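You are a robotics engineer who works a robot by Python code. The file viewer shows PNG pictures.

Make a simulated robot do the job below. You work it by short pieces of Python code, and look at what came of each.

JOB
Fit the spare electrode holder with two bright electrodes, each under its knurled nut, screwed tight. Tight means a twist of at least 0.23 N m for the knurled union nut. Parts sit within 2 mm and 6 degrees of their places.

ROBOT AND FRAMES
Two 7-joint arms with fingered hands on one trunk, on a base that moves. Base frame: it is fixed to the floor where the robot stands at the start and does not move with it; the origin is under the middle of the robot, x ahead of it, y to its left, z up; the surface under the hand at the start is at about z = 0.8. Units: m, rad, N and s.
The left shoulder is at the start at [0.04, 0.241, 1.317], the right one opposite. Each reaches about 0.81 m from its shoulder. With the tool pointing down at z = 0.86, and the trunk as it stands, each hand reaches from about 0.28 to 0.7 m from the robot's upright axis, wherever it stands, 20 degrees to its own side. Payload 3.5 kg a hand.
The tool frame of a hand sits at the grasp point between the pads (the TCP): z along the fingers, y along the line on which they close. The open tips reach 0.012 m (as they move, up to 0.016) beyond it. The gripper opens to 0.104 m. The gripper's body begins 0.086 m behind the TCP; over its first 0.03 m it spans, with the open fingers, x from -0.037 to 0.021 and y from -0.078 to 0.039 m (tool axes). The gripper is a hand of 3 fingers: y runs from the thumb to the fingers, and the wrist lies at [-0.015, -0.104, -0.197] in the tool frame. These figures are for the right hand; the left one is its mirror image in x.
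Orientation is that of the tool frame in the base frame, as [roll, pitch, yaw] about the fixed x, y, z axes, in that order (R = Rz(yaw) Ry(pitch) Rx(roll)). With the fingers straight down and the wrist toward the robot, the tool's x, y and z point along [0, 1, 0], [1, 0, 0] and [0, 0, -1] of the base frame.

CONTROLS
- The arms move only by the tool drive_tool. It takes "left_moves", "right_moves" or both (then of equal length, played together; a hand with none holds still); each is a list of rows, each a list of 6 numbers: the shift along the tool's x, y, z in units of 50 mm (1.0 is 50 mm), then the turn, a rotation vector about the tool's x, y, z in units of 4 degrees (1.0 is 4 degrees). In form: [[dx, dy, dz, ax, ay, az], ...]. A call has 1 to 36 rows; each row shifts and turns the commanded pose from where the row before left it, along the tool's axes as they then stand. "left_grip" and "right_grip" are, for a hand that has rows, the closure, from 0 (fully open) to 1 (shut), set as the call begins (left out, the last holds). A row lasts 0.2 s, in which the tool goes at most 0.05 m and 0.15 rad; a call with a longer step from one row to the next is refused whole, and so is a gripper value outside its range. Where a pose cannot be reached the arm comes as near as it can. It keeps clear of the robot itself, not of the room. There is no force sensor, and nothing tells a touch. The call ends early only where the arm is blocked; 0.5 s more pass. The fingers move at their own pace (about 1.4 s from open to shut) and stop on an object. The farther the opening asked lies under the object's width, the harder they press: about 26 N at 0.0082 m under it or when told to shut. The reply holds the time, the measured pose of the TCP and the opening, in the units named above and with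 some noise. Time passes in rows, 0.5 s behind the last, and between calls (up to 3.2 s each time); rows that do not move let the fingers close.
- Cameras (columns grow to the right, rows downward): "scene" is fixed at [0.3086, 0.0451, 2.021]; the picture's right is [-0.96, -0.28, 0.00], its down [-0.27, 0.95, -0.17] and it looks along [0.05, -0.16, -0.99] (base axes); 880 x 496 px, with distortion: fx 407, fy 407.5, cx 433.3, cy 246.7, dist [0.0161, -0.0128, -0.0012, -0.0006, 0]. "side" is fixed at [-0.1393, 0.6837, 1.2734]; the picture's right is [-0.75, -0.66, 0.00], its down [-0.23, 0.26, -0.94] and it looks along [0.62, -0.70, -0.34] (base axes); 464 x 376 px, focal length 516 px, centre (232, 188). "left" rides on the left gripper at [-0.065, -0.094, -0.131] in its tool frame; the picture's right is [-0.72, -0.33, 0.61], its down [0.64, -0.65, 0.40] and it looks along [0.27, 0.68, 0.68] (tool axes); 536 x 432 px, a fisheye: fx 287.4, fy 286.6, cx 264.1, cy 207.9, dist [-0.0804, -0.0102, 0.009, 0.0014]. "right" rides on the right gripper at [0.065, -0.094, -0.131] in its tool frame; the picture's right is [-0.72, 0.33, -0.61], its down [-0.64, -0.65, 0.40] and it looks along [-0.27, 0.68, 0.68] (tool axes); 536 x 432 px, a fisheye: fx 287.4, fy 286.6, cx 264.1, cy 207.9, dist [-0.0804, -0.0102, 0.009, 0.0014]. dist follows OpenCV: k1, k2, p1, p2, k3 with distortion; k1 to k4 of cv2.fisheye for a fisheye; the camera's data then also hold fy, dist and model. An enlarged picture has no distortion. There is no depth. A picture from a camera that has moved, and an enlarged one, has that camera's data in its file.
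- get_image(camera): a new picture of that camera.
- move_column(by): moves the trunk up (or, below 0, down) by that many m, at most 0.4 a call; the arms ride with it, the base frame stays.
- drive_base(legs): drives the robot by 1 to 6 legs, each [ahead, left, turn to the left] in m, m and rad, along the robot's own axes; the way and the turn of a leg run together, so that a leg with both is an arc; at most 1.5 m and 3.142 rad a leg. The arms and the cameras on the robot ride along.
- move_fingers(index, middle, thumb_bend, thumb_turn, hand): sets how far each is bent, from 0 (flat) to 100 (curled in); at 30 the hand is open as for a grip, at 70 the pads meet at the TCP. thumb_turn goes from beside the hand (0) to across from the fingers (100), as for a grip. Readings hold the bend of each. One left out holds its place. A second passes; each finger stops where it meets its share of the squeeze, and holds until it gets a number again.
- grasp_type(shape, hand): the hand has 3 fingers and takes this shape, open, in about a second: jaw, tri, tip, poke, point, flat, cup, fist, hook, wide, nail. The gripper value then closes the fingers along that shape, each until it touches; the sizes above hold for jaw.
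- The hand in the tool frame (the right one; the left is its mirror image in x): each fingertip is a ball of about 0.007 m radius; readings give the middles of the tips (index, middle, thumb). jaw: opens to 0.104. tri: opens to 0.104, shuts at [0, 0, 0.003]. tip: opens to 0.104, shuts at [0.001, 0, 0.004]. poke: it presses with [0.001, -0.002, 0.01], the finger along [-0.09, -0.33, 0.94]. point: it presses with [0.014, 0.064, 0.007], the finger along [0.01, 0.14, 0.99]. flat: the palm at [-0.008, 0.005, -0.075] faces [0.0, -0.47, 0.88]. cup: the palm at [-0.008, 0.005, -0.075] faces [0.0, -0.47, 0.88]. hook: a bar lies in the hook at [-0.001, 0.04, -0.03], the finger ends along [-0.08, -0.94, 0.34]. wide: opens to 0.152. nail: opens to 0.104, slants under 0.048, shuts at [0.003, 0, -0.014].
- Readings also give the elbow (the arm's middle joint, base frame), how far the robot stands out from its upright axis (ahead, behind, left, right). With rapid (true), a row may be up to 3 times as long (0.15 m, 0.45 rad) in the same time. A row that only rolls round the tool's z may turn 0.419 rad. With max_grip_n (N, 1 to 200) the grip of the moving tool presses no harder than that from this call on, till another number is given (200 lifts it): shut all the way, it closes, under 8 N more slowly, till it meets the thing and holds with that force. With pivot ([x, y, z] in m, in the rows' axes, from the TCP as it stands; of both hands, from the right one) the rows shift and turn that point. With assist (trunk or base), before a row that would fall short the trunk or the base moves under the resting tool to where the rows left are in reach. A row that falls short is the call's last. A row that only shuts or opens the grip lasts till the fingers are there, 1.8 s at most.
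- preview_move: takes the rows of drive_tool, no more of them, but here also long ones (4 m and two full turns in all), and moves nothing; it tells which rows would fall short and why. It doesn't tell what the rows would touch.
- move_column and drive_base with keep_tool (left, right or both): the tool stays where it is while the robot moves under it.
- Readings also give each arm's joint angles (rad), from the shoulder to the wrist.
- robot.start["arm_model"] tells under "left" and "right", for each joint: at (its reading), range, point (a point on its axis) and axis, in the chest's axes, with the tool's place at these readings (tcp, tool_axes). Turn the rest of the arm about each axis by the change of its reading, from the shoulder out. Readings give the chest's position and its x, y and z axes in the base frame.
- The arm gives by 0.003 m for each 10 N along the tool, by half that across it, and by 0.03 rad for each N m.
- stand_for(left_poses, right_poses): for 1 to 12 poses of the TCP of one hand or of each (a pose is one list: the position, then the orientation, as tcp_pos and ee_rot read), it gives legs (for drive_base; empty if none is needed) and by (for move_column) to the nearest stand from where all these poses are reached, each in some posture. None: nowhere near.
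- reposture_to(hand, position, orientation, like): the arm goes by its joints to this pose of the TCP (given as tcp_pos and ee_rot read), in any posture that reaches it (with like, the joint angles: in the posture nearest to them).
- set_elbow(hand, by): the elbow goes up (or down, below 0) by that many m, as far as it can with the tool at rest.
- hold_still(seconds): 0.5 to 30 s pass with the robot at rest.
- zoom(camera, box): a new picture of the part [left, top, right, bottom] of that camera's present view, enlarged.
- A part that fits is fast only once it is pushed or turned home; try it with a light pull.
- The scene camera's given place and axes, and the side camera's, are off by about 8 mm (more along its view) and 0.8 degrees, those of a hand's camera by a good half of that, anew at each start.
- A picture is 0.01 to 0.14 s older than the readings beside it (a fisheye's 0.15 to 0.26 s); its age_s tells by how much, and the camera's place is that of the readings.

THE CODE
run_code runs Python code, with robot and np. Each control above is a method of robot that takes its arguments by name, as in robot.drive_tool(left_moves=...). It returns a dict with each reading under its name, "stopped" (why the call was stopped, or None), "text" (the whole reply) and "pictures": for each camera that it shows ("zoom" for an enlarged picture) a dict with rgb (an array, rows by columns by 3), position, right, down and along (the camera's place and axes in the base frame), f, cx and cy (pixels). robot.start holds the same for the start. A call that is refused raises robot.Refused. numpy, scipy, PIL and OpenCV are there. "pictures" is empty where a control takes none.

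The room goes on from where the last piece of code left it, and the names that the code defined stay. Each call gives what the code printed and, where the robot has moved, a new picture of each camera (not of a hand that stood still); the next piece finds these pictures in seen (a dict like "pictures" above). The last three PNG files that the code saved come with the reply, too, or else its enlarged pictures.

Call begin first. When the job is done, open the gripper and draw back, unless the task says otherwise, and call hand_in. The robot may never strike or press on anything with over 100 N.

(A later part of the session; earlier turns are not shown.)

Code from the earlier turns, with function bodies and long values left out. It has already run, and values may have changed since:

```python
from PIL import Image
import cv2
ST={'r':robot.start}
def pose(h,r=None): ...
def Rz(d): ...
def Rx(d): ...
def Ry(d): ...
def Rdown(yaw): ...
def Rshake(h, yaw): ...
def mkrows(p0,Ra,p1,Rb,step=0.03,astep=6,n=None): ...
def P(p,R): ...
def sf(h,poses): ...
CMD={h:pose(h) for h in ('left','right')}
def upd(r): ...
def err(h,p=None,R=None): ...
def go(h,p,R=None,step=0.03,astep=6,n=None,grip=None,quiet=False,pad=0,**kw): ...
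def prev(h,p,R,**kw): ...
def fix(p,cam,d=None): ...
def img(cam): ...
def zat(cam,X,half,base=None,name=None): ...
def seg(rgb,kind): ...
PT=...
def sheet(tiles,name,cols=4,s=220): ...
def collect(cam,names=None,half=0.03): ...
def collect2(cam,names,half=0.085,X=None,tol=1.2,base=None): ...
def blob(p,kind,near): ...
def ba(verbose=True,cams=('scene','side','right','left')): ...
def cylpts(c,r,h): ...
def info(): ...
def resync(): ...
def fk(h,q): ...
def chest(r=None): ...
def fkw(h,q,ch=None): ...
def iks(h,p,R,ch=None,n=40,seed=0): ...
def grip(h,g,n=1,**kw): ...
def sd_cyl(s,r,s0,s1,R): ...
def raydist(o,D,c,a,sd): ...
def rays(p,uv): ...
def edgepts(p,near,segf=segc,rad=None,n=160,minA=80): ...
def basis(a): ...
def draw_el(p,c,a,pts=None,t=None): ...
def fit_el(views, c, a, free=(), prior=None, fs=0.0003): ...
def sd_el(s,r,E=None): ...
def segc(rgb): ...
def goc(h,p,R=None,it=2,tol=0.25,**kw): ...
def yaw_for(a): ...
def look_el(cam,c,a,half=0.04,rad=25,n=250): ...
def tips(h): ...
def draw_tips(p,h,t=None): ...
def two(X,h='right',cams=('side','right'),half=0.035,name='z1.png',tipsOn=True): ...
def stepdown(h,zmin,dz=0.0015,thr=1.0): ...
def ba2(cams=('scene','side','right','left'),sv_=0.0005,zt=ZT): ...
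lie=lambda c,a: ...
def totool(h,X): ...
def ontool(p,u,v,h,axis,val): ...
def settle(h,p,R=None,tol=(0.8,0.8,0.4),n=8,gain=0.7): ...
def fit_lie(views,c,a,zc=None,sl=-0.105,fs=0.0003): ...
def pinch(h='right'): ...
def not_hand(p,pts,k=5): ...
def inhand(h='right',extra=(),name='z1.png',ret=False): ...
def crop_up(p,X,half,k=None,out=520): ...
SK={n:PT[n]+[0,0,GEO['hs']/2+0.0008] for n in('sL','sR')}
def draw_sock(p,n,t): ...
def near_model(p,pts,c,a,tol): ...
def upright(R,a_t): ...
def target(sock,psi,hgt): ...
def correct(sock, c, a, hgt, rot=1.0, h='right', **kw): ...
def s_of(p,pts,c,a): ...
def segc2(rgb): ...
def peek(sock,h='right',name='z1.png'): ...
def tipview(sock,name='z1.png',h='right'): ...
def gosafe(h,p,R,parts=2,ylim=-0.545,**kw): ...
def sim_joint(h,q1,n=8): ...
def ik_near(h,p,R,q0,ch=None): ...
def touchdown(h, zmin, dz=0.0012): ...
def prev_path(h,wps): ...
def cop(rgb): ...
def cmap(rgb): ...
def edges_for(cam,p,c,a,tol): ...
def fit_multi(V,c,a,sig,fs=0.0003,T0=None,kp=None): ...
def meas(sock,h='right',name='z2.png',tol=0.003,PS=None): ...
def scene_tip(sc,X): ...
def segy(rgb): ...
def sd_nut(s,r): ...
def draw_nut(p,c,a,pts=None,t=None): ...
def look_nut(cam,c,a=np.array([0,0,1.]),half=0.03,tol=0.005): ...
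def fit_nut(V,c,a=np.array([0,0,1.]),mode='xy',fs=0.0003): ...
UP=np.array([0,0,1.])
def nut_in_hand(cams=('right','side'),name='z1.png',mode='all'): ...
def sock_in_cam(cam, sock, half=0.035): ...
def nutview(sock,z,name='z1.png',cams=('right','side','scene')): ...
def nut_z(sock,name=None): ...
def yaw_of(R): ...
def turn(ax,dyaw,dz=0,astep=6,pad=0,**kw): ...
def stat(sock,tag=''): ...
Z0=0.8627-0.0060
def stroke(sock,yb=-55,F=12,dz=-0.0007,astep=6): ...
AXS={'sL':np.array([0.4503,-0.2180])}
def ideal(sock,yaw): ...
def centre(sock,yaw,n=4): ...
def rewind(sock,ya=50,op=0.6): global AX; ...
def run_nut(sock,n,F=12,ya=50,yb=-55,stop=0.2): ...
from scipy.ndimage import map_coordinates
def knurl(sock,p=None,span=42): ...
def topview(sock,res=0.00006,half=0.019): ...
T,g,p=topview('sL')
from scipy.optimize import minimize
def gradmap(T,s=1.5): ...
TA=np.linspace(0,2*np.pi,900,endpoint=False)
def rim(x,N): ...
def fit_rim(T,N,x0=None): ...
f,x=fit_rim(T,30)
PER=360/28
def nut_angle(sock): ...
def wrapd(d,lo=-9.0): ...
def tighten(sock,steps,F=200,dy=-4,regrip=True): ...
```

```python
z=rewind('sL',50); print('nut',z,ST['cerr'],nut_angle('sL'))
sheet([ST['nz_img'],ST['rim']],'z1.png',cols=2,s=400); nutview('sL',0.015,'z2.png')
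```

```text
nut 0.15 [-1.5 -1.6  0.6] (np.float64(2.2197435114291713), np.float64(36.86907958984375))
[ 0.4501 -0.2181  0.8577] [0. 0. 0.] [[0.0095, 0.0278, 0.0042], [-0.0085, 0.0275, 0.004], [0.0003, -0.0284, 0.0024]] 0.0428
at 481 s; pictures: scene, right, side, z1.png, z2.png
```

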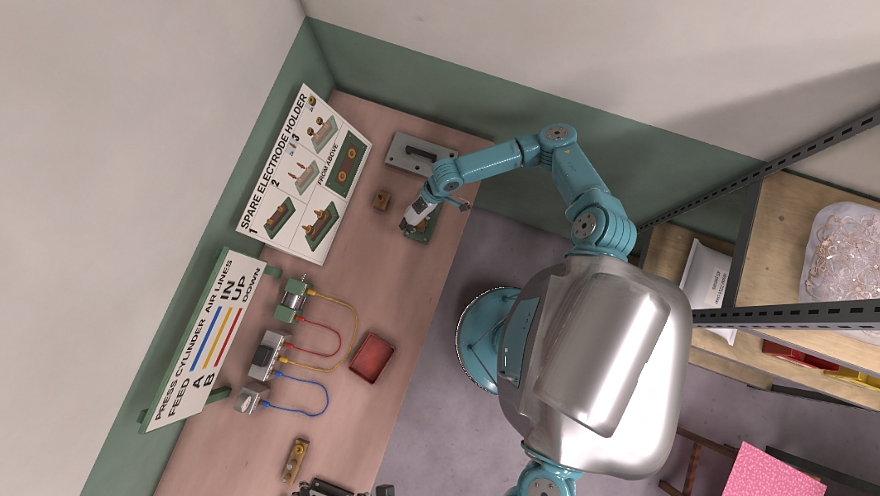

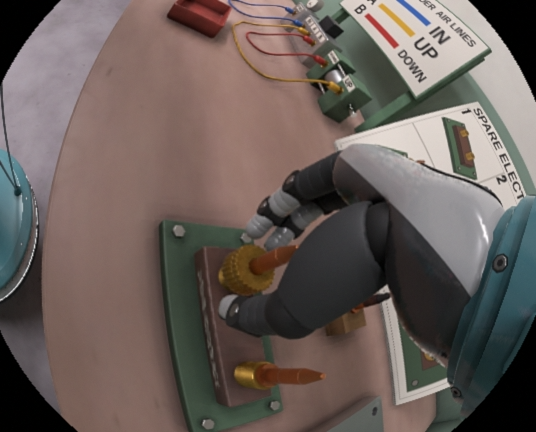

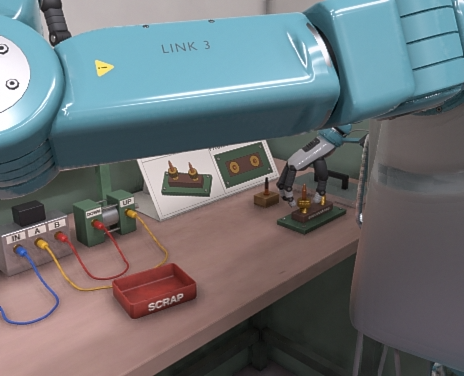

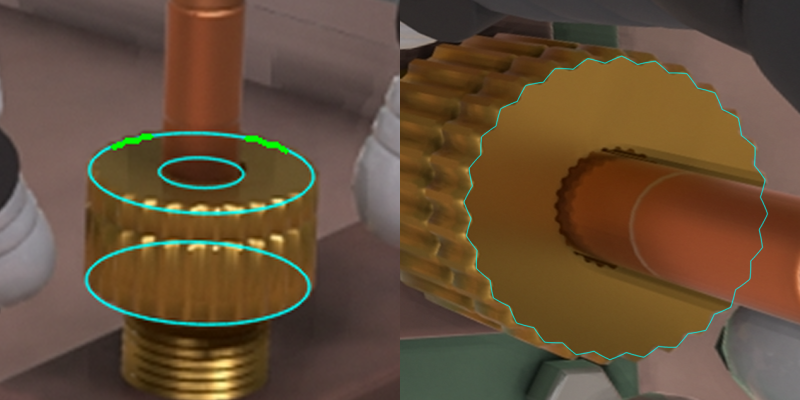

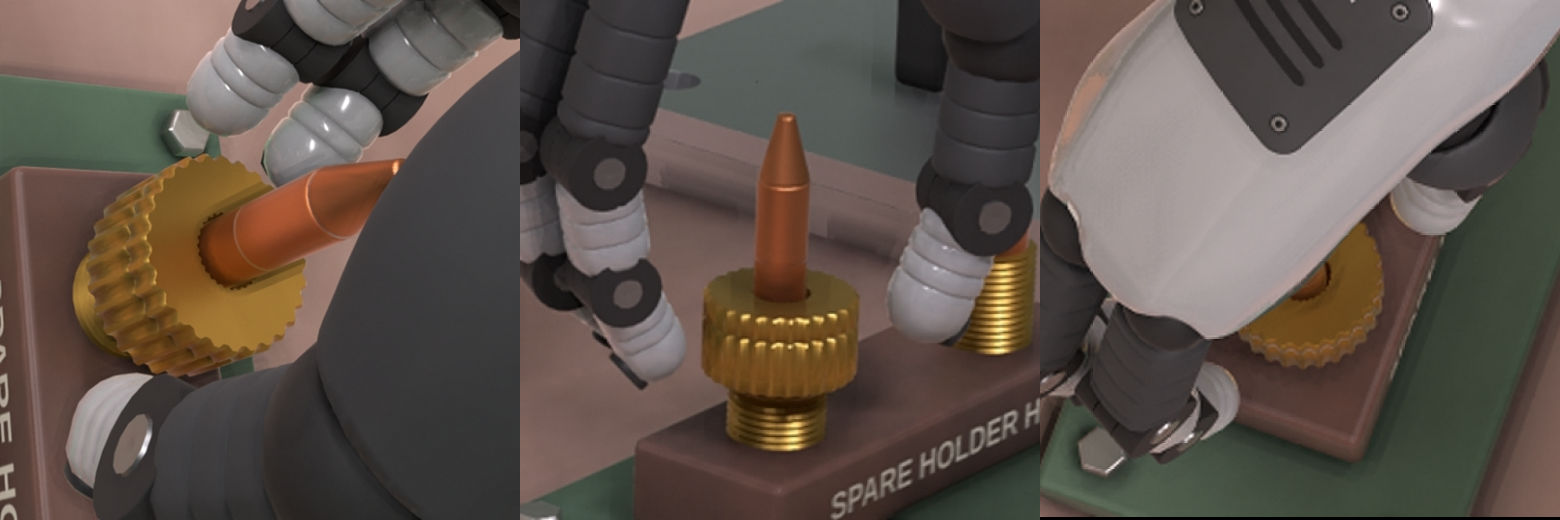

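```python
def strip(sock):
    th,M=knurl(sock,span=36); s=M[12:30].mean(0); return th,s-cv2.GaussianBlur(s[None],(0,0),30)[0],M
def shift_deg(a,b,th):
    d=th[1]-th[0]; ks=np.arange(-int(8/d),int(4/d)+1); m=45; cs=[np.corrcoef(a[m:-m],np.roll(b,-k)[m:-m])[0,1] for k in ks]; i=int(np.argmax(cs)); return ks[i]*d,cs[i]
def tighten2(sock,steps,F=200,dy=-4):
    th,s0,M0=strip(sock); Ms=[M0]; tot=0
    r=upd(robot.drive_tool(right_moves=[[0.]*6],right_grip=1.0,max_grip_n=F)); r=upd(robot.hold_still(seconds=0.5)); CMD['right']=pose('right'); y0=yaw_of(pose('right')[1])
    print('gripped',r['right_width'],(np.array(r['right_fingertips'])*1000).round(1).tolist())
    for i in range(steps):
        r=turn(AXS[sock],dy,pad=1); th,s,M=strip(sock); d,cc=shift_deg(s0,s,th); tot+=d; s0=s; Ms.append(M); e=err('right')
        print('hand',round(yaw_of(pose('right')[1])-y0,1),'nut',round(tot,1),'corr',round(cc,2),'err',e[0].round(1),e[1].round(2),'w',r['right_width'],(np.array(r['right_fingertips'])*1000).round(1).tolist())
        if r['stopped'] or np.linalg.norm(e[0])>4.5: break
    Image.fromarray(cv2.resize(np.uint8(np.clip(np.vstack([m[:30] for m in Ms])/2.2,0,255)),None,fx=2,fy=2,interpolation=cv2.INTER_CUBIC)).save('z1.png')
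Z0-=0.001; print(centre('sL',50)); tighten2('sL',10)
```

```text
[0.8 0.3 0.6]
gripped 0.0176 [[9.1, 14.6, 5.5], [-9.2, 13.4, 3.8], [-0.1, -20.1, 2.8]]
hand -4.0 nut -0.2 corr 0.97 err [-0.3  0.4 -0.2] [ 0.13 -0.05  0.05] w 0.0171 [[8.9, 14.0, 3.9], [-8.8, 14.1, 3.3], [-0.1, -20.3, 3.3]]
hand -7.8 nut -0.2 corr 1.0 err [0.1 0.1 0. ] [0.12 0.03 0.15] w 0.0161 [[8.9, 14.0, 3.9], [-8.8, 14.1, 3.3], [-1.7, -19.2, 2.7]]
hand -11.6 nut -0.4 corr 1.0 err [-0.5  0.6  0.1] [ 0.32 -0.13  0.37] w 0.0154 [[8.9, 14.0, 3.9], [-8.8, 14.1, 3.3], [-2.9, -19.5, 3.2]]
hand -15.3 nut -0.6 corr 0.99 err [-0.6  0.7  0.1] [-0.14 -0.1   0.7 ] w 0.0152 [[8.9, 14.0, 3.9], [-8.9, 13.8, 4.5], [-3.7, -18.4, 1.8]]
hand -19.1 nut -0.9 corr 1.0 err [-0.8  1.   0.1] [ 0.06 -0.11  0.92] w 0.0149 [[8.9, 14.0, 3.9], [-8.4, 14.7, 4.0], [-3.7, -18.4, 1.8]]
hand -23.1 nut -1.1 corr 0.99 err [-0.7  0.2 -0.4] [ 0.11 -0.09  0.91] w 0.015 [[8.9, 14.0, 3.9], [-7.1, 14.9, 3.9], [-3.7, -18.4, 1.8]]
hand -27.9 nut -0.2 corr 0.99 err [3.  5.7 0.3] [ 0.48 -0.12  0.1 ] w 0.0077 [[6.2, 8.0, 3.3], [-8.7, 9.7, 2.4], [15.0, 5.0, -4.6]]
at 491 s; pictures: scene, right, side, z1.png
```

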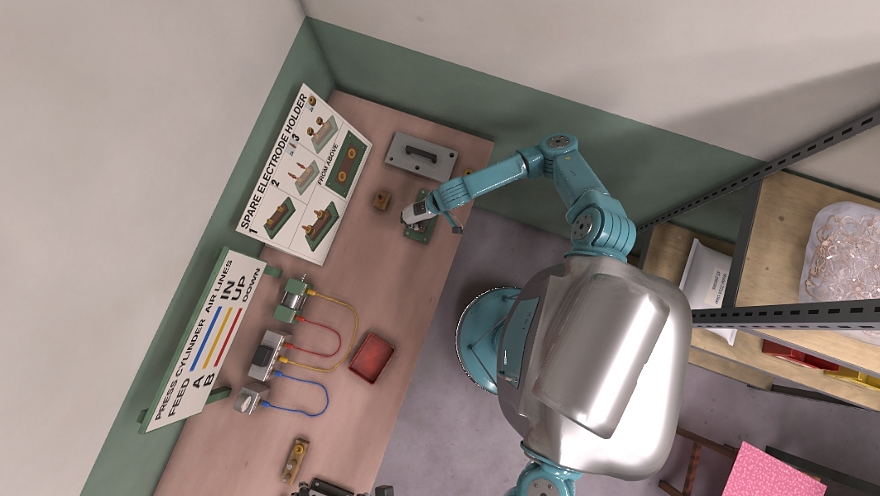

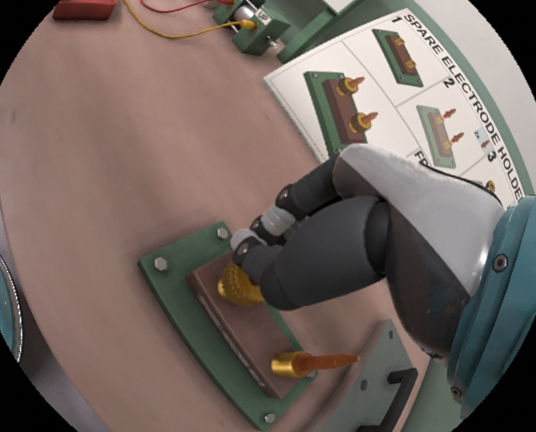

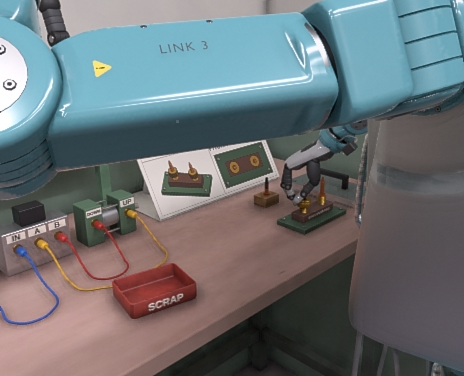

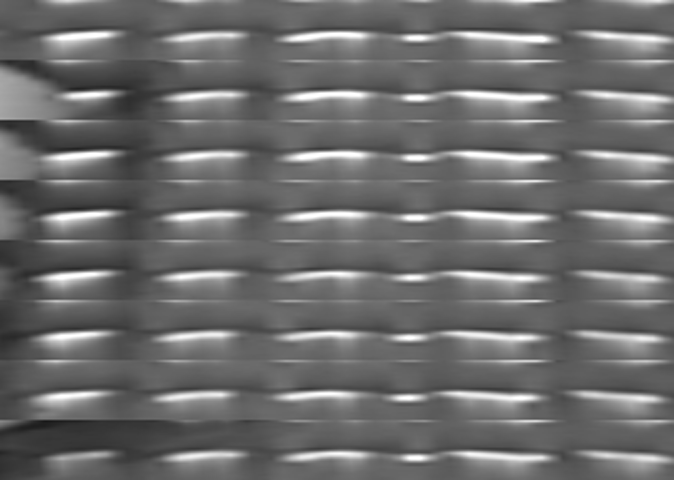

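```python
nutview('sL',0.015,'z1.png')
grip('right',0.8,max_grip_n=5); grip('right',0.6); CMD['right']=pose('right')
nutview('sL',0.015,'z2.png'); print(err('right',*ideal('sL',yaw_of(pose('right')[1]))))
```

```text
[ 0.4562 -0.2118  0.8569] [3.  5.7 0.3] [[0.0062, 0.008, 0.0033], [-0.0087, 0.0097, 0.0024], [0.015, 0.005, -0.0046]] 0.0077
grip 0.8 w 0.0243 [[0.0098, 0.0175, 0.0033], [-0.0088, 0.0184, 0.0038], [0.0039, -0.0227, 0.0036]] [62.0, 61.0, 59.0, 100.0]
grip 0.6 w 0.0412 [[0.0086, 0.0283, 0.0042], [-0.0089, 0.028, 0.0043], [0.0004, -0.0303, 0.0028]] [53.0, 54.0, 54.0, 100.0]
[ 0.4537 -0.2172  0.8556] [0. 0. 0.] [[0.0086, 0.0283, 0.0042], [-0.0089, 0.028, 0.0043], [0.0004, -0.0303, 0.0028]] 0.0412
(array([ 1.5428,  0.0578, -0.5476]), array([-0.0445,  0.2656, -0.0001]))
at 493 s; pictures: scene, right, side, z1.png, z2.png
```

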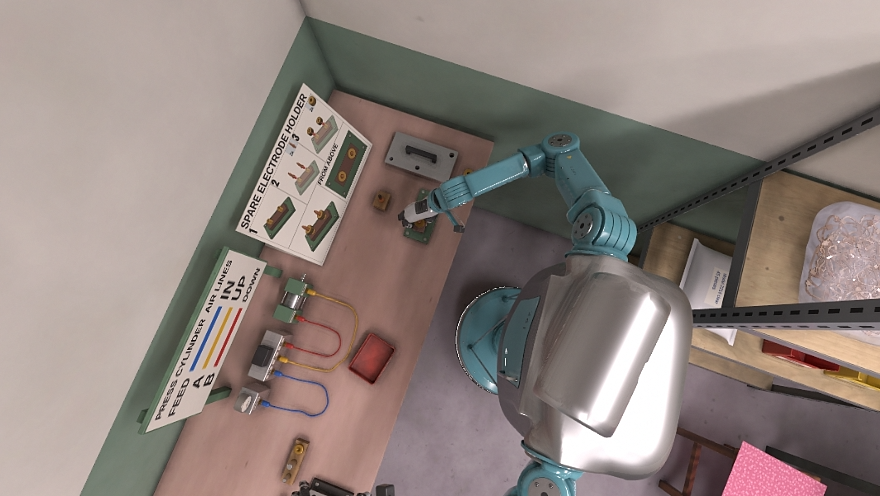

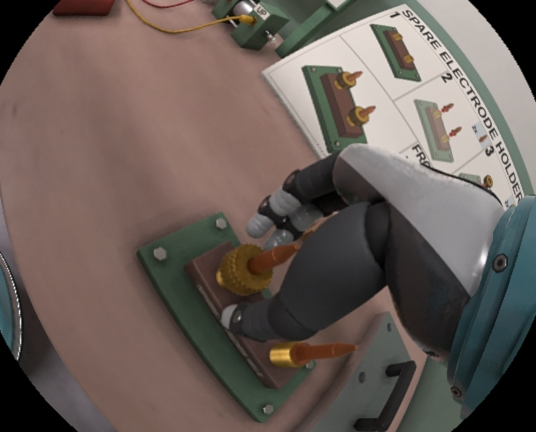

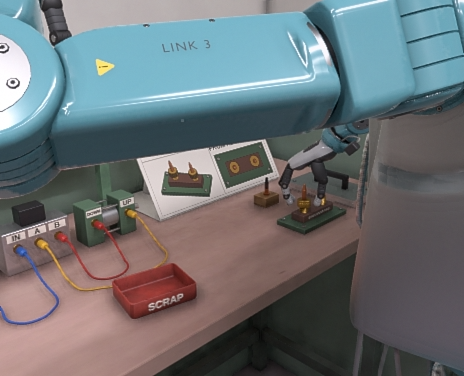

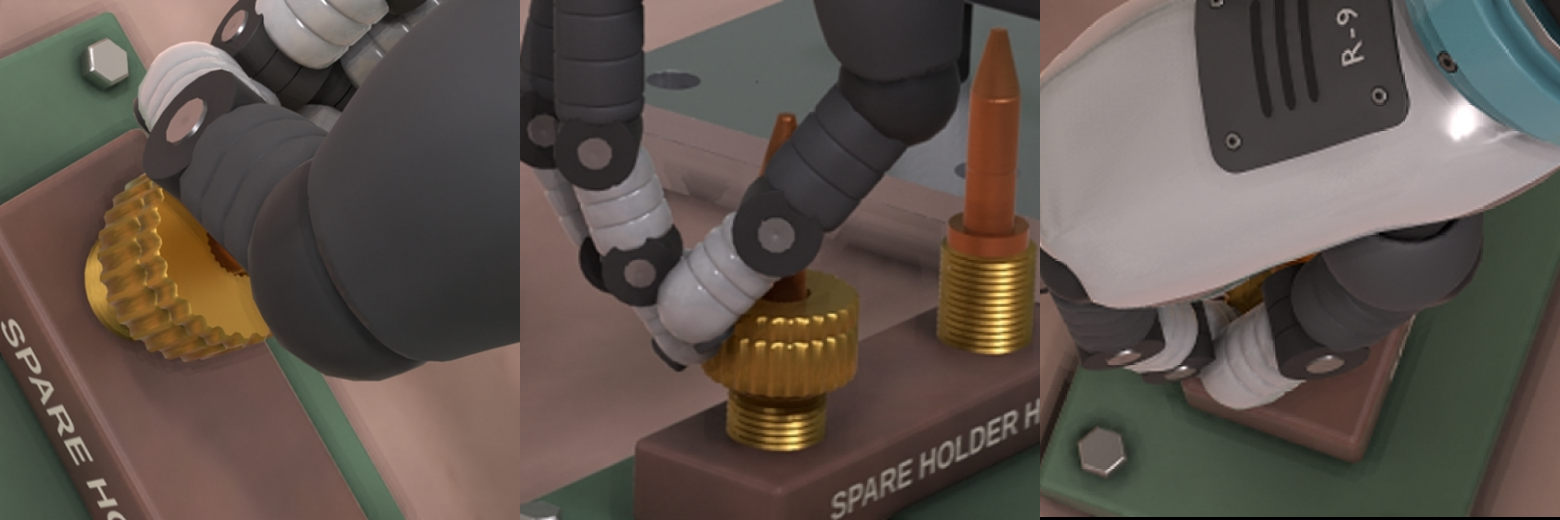

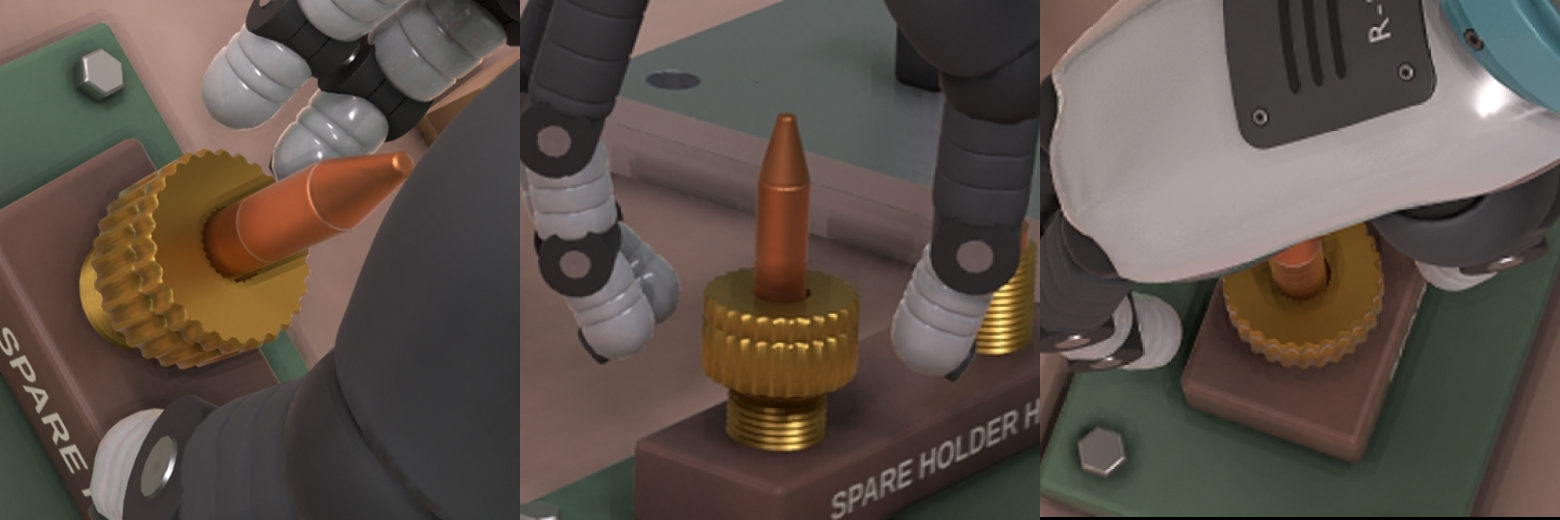

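```python
REF={'sL':strip('sL')}
go('right',CMD['right'][0]+[0,0,0.08],step=0.015)
ok=gosafe('right',[0.43,-0.22,0.94],Rdown(-35),parts=2); print(ST['r']['right_elbow'])
cn=PT['nR'].copy(); grip('right',0.52)
ok=gosafe('right',[cn[0]+0.004,cn[1]+0.004,0.93],Rdown(-35),parts=4,ylim=-0.525)
```

```text
right at [ 0.4513 -0.2186  0.9359] err mm [-2.4 -1.4  0.3] deg [0.  0.  0.1] w 0.0411 t 494.8
right [0.4414, -0.2181, 0.9383] err [-0.4  0.5  0.5] elbow [0.1578, -0.4218, 1.0557] right extent -0.496 q [0.522, 0.852, -0.59, 2.248, 0.464, -1.56, 0.949]
right [0.4291, -0.221, 0.9409] err [-0.9 -1.   0.9] elbow [0.182, -0.3778, 1.026] right extent -0.452 q [0.565, 0.667, -0.651, 2.25, 0.209, -1.977, 1.309]
[0.182, -0.3778, 1.026]
grip 0.52 w 0.0481 [[0.0096, 0.0328, 0.0048], [-0.009, 0.032, 0.0033], [-0.0001, -0.0335, 0.0029]] [50.0, 51.0, 52.0, 100.0]
right [0.4103, -0.2699, 0.9389] err [-1.2 -0.6  1.4] elbow [0.1381, -0.422, 1.0476] right extent -0.495 q [0.429, 0.848, -0.525, 2.321, 0.307, -1.859, 1.319]
right [0.3929, -0.3185, 0.9351] err [-0.1  0.   0.1] elbow [0.0957, -0.4623, 1.0799] right extent -0.536 q [0.234, 1.042, -0.349, 2.353, 0.41, -1.688, 1.337]
near wall
at 501 s; pictures: scene, right, side, 1087_zoom.png
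```

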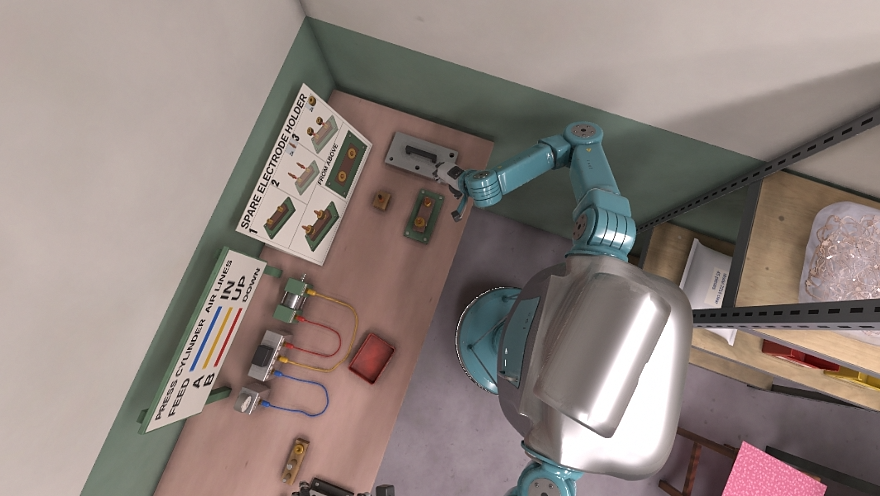

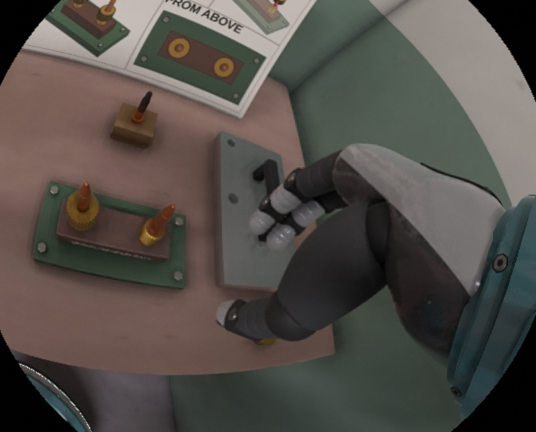

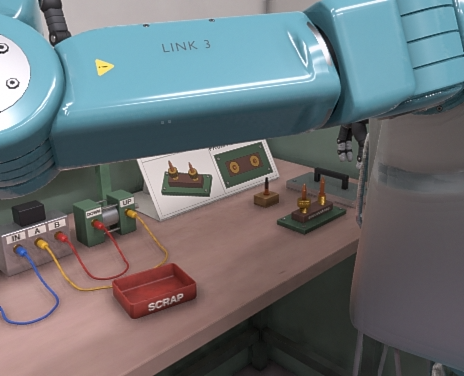

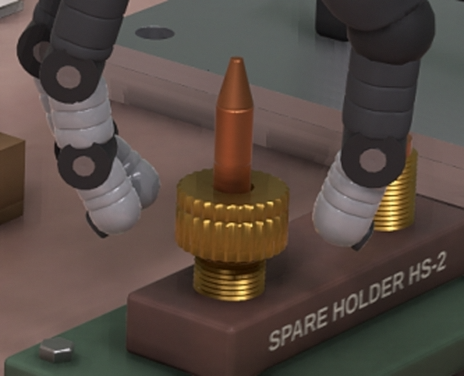

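```python
def tuck(by=-0.12):
    r=upd(robot.set_elbow(hand='right',by=by)); print('elbow',r['right_elbow'],'ext',round(r['robot x, y, heading'][1]-r['stands out'][3],3),r['right_joint angles'])
tuck()
ok=gosafe('right',[cn[0]+0.004,cn[1]+0.004,0.89],Rdown(-35),parts=5,ylim=-0.52)
```

```text
elbow [0.0814, -0.3372, 0.9639] ext -0.401 [0.117, 0.442, 0.058, 2.353, 0.061, -1.847, 0.693]
right [0.3846, -0.3397, 0.925] err [-1.1 -1.5 -1. ] elbow [0.062, -0.343, 0.9652] right extent -0.409 q [0.047, 0.461, 0.134, 2.344, 0.108, -1.78, 0.67]
right [0.3765, -0.3597, 0.9167] err [-1.8 -1.7 -0.3] elbow [0.0435, -0.3452, 0.9672] right extent -0.414 q [-0.017, 0.475, 0.206, 2.325, 0.148, -1.709, 0.646]
right [0.3715, -0.3792, 0.9081] err [ 0.6 -1.5  0.1] elbow [0.0282, -0.3555, 0.9755] right extent -0.43 q [-0.075, 0.483, 0.278, 2.297, 0.194, -1.639, 0.614]
right [0.3633, -0.3982, 0.8983] err [-0.2 -0.8 -0.7] elbow [0.0146, -0.3572, 0.9769] right extent -0.449 q [-0.131, 0.49, 0.346, 2.269, 0.234, -1.569, 0.581]
right [0.3556, -0.4196, 0.8903] err [-0.5 -2.5  0.3] elbow [0.0034, -0.3577, 0.9814] right extent -0.47 q [-0.178, 0.496, 0.408, 2.231, 0.278, -1.503, 0.545]
at 505 s; pictures: scene, right, side
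```

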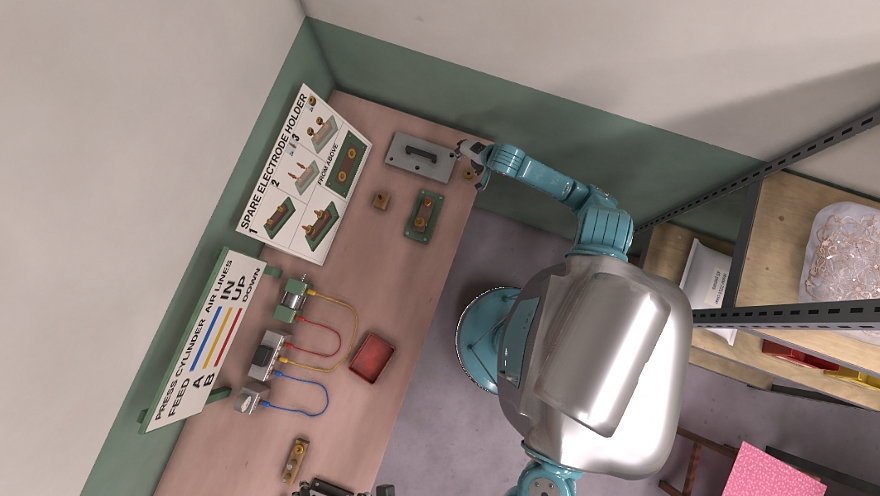

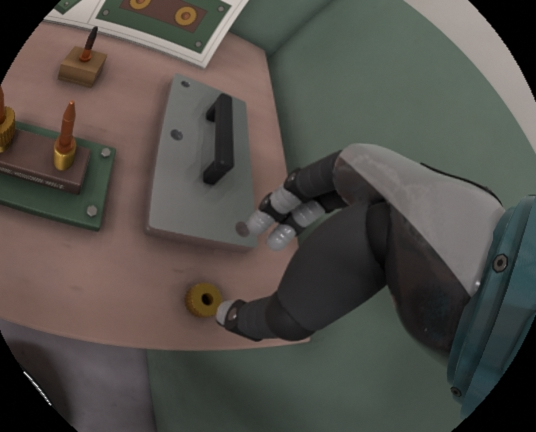

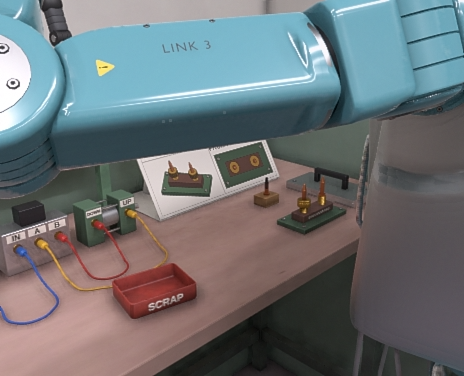

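```python
v=look_nut('right',cn); cn,_=fit_nut([v],cn)
R=Rdown(-35); tp=cn+R@np.array([0,0.0015,0]); CMD['right']=pose('right')
goc('right',[tp[0],tp[1],0.835],R,it=1,step=0.015)
v=look_nut('right',cn); cn,_=fit_nut([v],cn); Image.fromarray(draw_nut(v[0],cn,UP,v[1])).save('z2.png'); tp=cn+R@np.array([0,0.0015,0])
goc('right',[tp[0],tp[1],0.818],step=0.008,it=0); settle('right',[tp[0],tp[1],0.8142],tol=(0.9,0.9,0.6),n=5); print(ST['r']['right_fingertips'])
ps=two(cn,cams=('scene','right'),tipsOn=False)
```

```text
nut [ 0.3486 -0.4274  0.8093] tilt [0. 0.] median 0.419
right at [ 0.3497 -0.4278  0.8356] err [-0.1  0.5  0.6] [0.4 0.1 0.3] w 0.0482 elbow [-0.0123, -0.3447, 0.9733]
nut [ 0.3506 -0.4211  0.8093] tilt [0. 0.] median 0.244
right at [ 0.3525 -0.4219  0.8177] err [ 0.6  0.1 -0.3] [-0.1  0.1 -0.2] w 0.0482 elbow [-0.0169, -0.336, 0.9693]
right at [ 0.3518 -0.422   0.8145] err [-0.1  0.   0.3] [-0.1  0.  -0.2] tries 3
[[0.0096, 0.0328, 0.0048], [-0.009, 0.032, 0.0033], [-0.0001, -0.0335, 0.0029]]
at 510 s; pictures: scene, right, side, z2.png, z1.png
```

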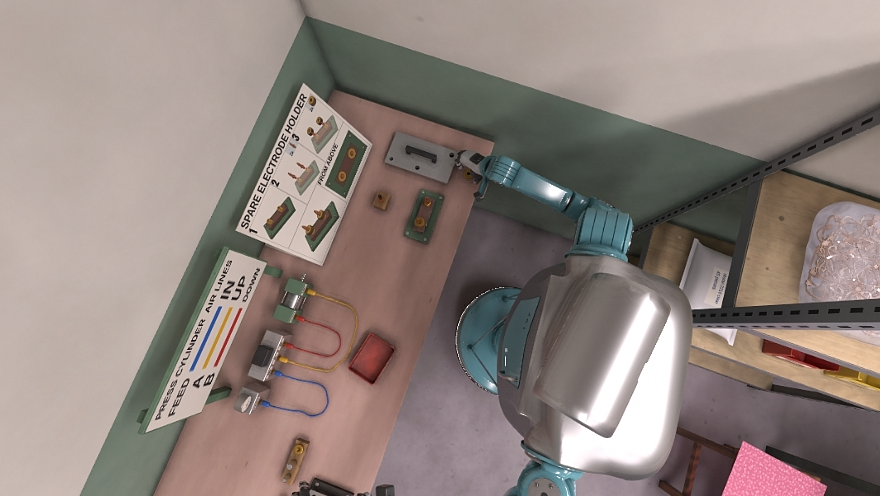

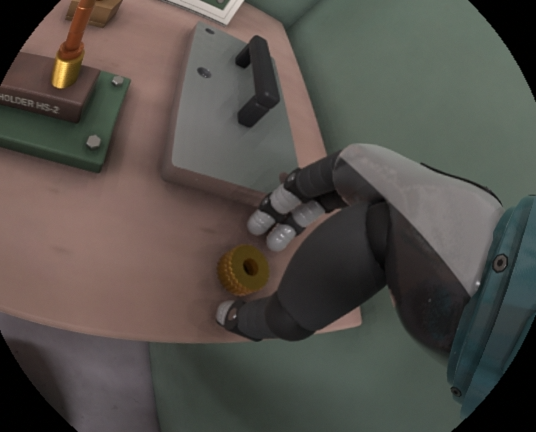

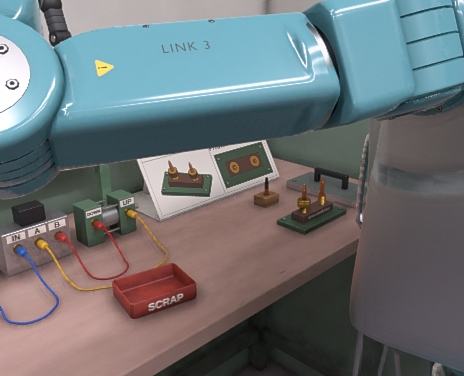

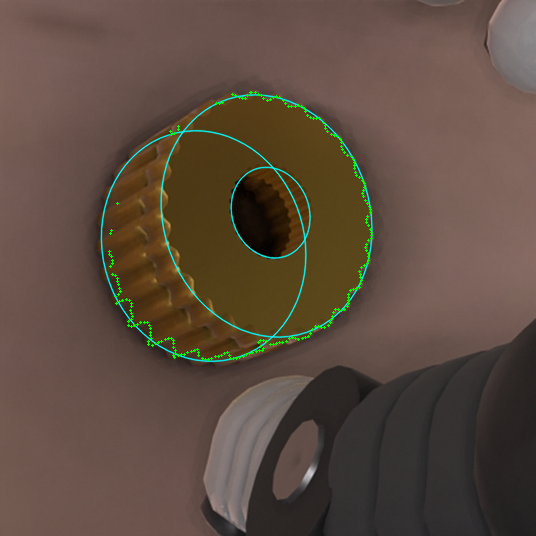

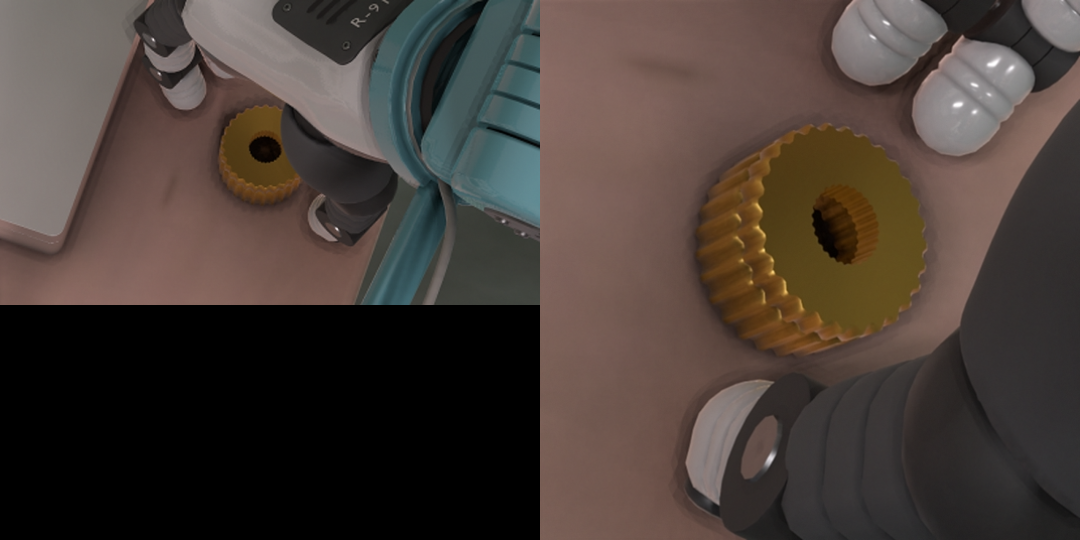

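```python
print(info())
```

```text
base [-0.0083, 0.0361, 0.003] out [0.496, 0.24, 0.583, 0.509] chest [0.03, 0.0336, 1.2369] [0.1027 0.     0.9947] travel [-0.333, 0.421]
left [0.4132, 0.3961, 1.2211] [-3.133, 0.003, 1.741] elbow [0.1931, 0.5397, 1.213] q [1.323, 1.115, -0.4, 2.098, 1.264, -2.019, 0.808]
right [0.3518, -0.422, 0.8145] [3.141, 0.002, 0.956] elbow [-0.0158, -0.331, 0.9662] q [-0.237, 0.405, 0.349, 2.056, 0.176, -1.248, 0.529]
None
at 510 s; pictures: none, as the robot has not moved
```

```python
grip('right',1.0,max_grip_n=12)
CMD['right']=pose('right'); p,R=pose('right'); print(p, yaw_of(R))
NH=[np.array([0.0008,-0.002,0.0049]),UP@R]
R=Rdown(-35)
go('right',p+[0,0,0.02],R,step=0.008,pad=1)
nut_in_hand(cams=('right',),mode='xy')
```

```text
grip 1.0 w 0.0177 [[0.0097, 0.0154, 0.005], [-0.0095, 0.0137, 0.0043], [0.0, -0.022, 0.0035]] [63.0, 65.0, 60.0, 100.0]
[ 0.3517 -0.4218  0.8145] -35.225166872431814
right at [ 0.3522 -0.4236  0.8347] err mm [ 0.5 -1.8  0.2] deg [0.4 0.3 0.3] w 0.0165 t 512.9
nut [ 0.352  -0.4213  0.8298] tilt [ 0.3 -0.5] median 0.384
in hand [ 0.0018 -0.0015  0.0049] [-0.002   0.0006 -1.    ] tips [[0.0097, 0.0154, 0.005], [-0.0095, 0.0137, 0.0043], [-0.0008, -0.021, 0.0029]] 0.0165
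at 513 s; pictures: scene, right, side, z1.png
```

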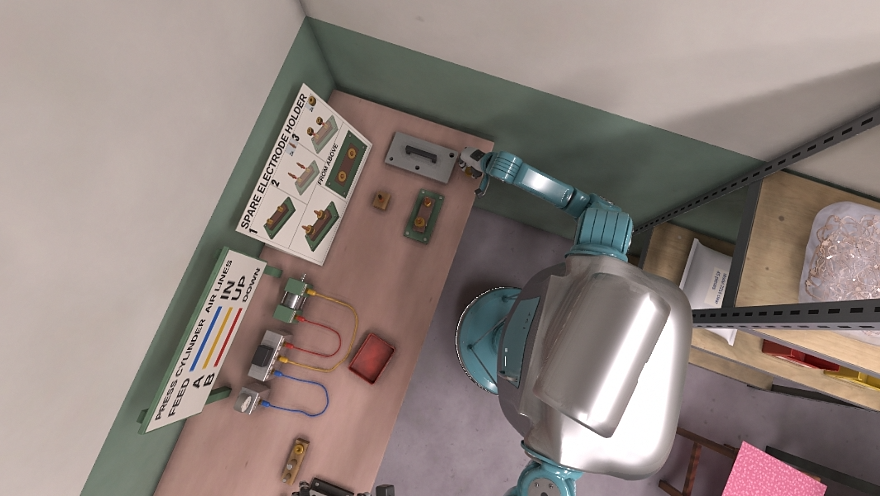

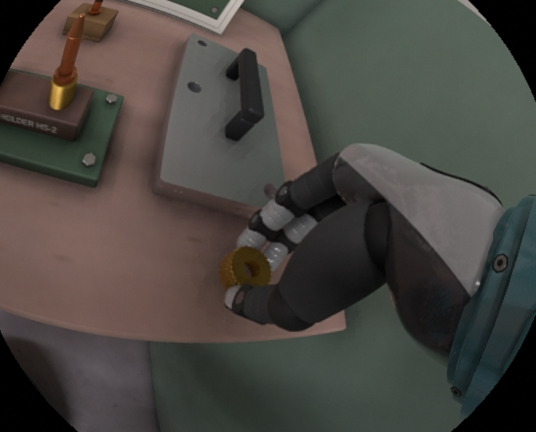

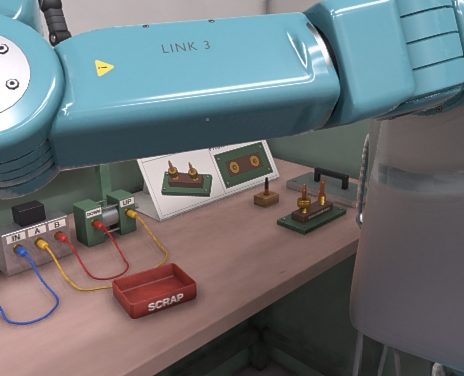

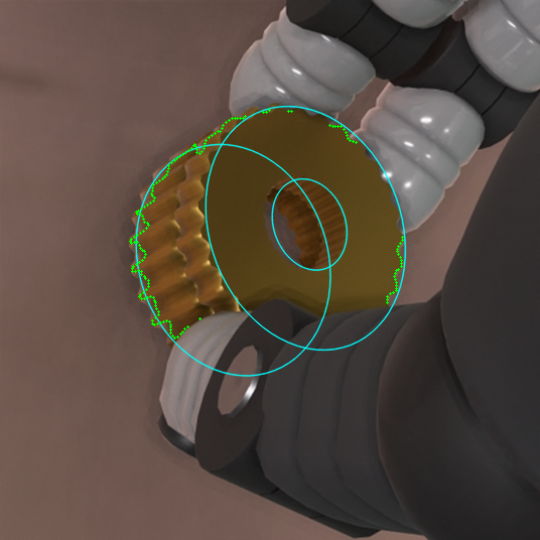

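```python
CMD['right']=pose('right'); p,R=pose('right')
ok=gosafe('right',[p[0],p[1],0.935],Rdown(-35),parts=1,step=0.02)
R=Rdown(20); tp=SK['sR']+[0,0,0.045+0.0077+0.012]-R@NH[0]; print(tp)
print(prev('right',tp+[0,0,0.012],R))
if ok: ok=gosafe('right',tp+[0,0,0.012],R,parts=3,step=0.02)
print(ok); info()
```

```text
right [0.3517, -0.423, 0.9348] err [-0.5  0.6 -0.2] elbow [0.0155, -0.3761, 0.9879] right extent -0.466 q [-0.131, 0.555, 0.471, 2.314, 0.356, -1.655, 0.557]
[ 0.4485 -0.2849  0.9228]
every row is in reach
right fingertips at the last pose, as now bent (base frame): [[0.459, -0.27, 0.93], [0.464, -0.287, 0.931], [0.429, -0.292, 0.932]]
right [0.384, -0.3765, 0.9358] err [-0.3  0.9  0.9] elbow [0.0389, -0.3863, 0.9982] right extent -0.455 q [-0.061, 0.614, 0.346, 2.283, 0.494, -1.571, 0.398]
right [0.4151, -0.3299, 0.9341] err [-1.3  1.2 -0.7] elbow [0.0694, -0.3969, 0.9987] right extent -0.467 q [0.059, 0.667, 0.199, 2.203, 0.648, -1.491, 0.22]
right [0.4492, -0.2822, 0.9345] err [ 0.7  2.7 -0.3] elbow [0.1137, -0.3988, 1.0097] right extent -0.47 q [0.244, 0.691, 0.014, 2.073, 0.803, -1.445, 0.0]
True
base [-0.0083, 0.0361, 0.003] out [0.511, 0.24, 0.583, 0.506] chest [0.0306, 0.0345, 1.2378] [ 0.1028 -0.0001  0.9947] travel [-0.333, 0.421]
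left [0.4132, 0.396, 1.2212] [-3.133, 0.001, 1.741] elbow [0.1931, 0.5397, 1.213] q [1.323, 1.115, -0.4, 2.098, 1.264, -2.021, 0.808]
right [0.4492, -0.2822, 0.9345] [3.14, 0.007, 1.917] elbow [0.1137, -0.3988, 1.0097] q [0.244, 0.691, 0.014, 2.073, 0.803, -1.445, 0.0]
at 519 s; pictures: scene, right, side
```

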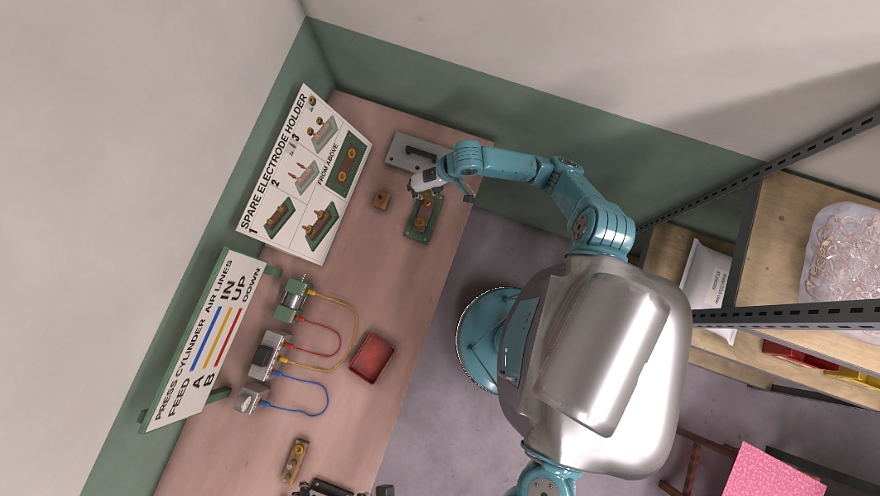

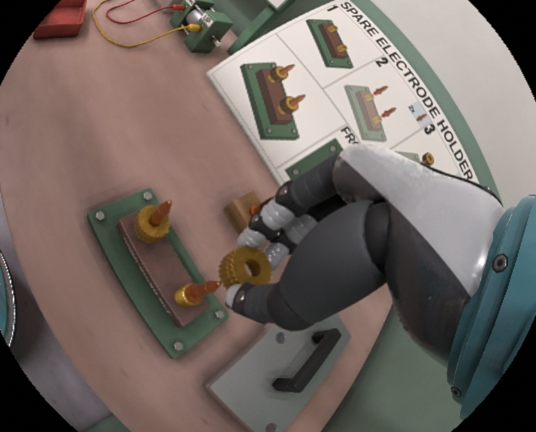

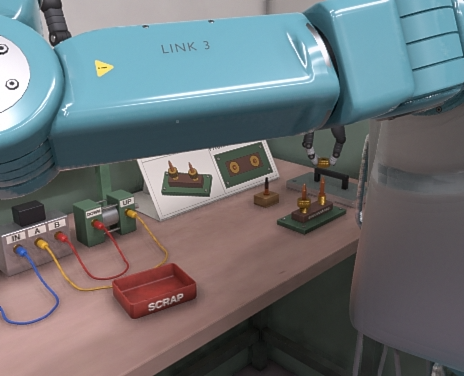

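```python
R=Rdown(30); tp=SK['sR']+[0,0,0.045+0.0077+0.012]-R@NH[0]; print(tp)
ok=gosafe('right',tp,R,parts=1,step=0.01)
settle('right',tp,R,tol=(0.6,0.6,0.6))
c,a=nut_in_hand(name='z1.png',mode='xy'); print('nut c',c,'socket',SK['sR'])
nutview('sR',0.055,'z2.png')
```

```text
[ 0.4484 -0.2845  0.9228]
right [0.4485, -0.284, 0.9226] err [ 0.1  0.5 -0.2] elbow [0.1096, -0.4062, 1.0159] right extent -0.476 q [0.248, 0.721, 0.002, 1.993, 0.937, -1.388, -0.202]
right at [ 0.4485 -0.284   0.9226] err [ 0.1  0.5 -0.2] [-0.4 -0.4 -0.1] tries 0
nut [ 0.448  -0.2838  0.9177] tilt [-0.3  0.3] median 0.284
in hand [ 0.0005 -0.0003  0.0049] [-0.002   0.0006 -1.    ] tips [[0.0097, 0.0154, 0.005], [-0.0095, 0.0137, 0.0043], [0.0007, -0.0216, 0.0029]] 0.0176
nut c [ 0.448  -0.2838  0.9177] socket [ 0.4463 -0.2848  0.8532]
[ 0.4485 -0.284   0.9226] [ 0.1  0.5 -0.2] [[0.0097, 0.0154, 0.005], [-0.0095, 0.0137, 0.0043], [0.0007, -0.0216, 0.0029]] 0.0176
at 519 s; pictures: scene, right, side, z1.png, z2.png
```

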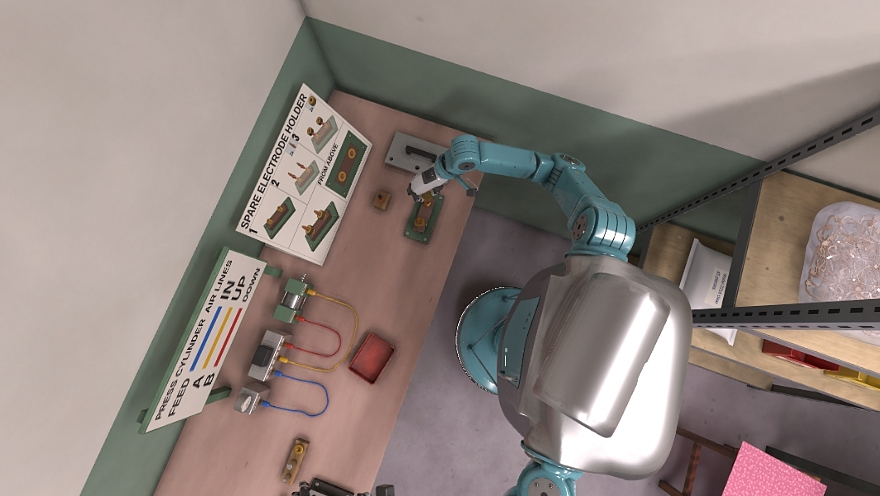

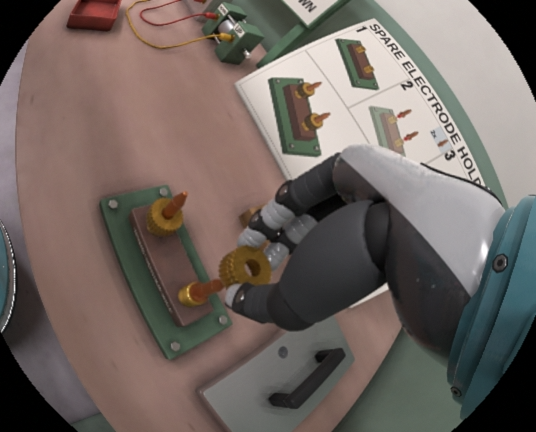

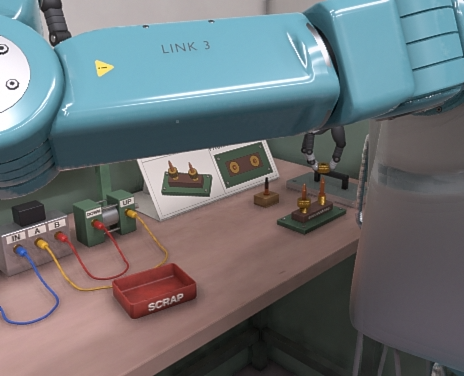

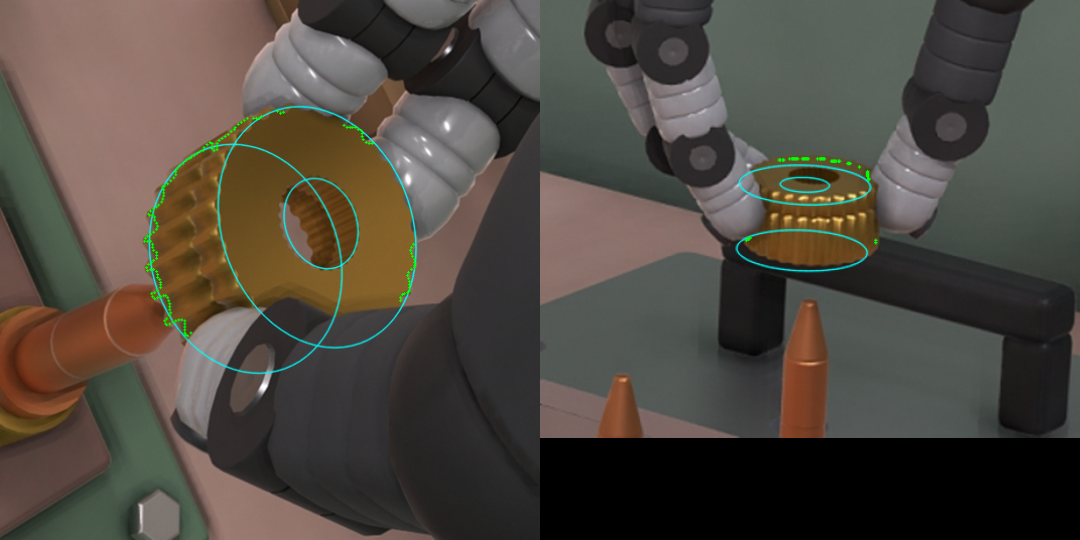

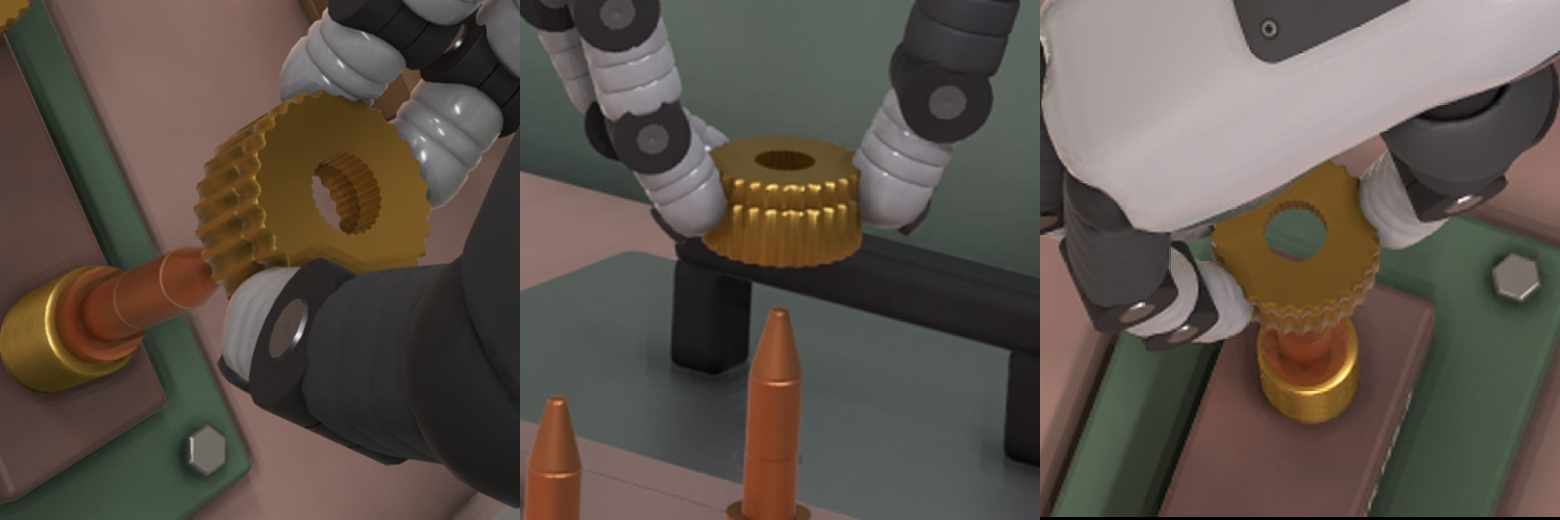

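```python
R=Rdown(30); CMD['right']=pose('right')
go('right',[tp[0],tp[1],tp[2]-0.024],R,step=0.004,pad=1)
nutview('sR',0.04,'z1.png')
```

```text
right at [ 0.4471 -0.282   0.8994] err mm [-1.3  2.5  0.6] deg [ 0.2 -0.3 -0.3] w 0.0176 t 520.9
[ 0.4471 -0.282   0.8994] [-1.3  2.5  0.6] [[0.0097, 0.0154, 0.005], [-0.0095, 0.0137, 0.0043], [0.0007, -0.0216, 0.0029]] 0.0176
at 521 s; pictures: scene, right, side, z1.png
```

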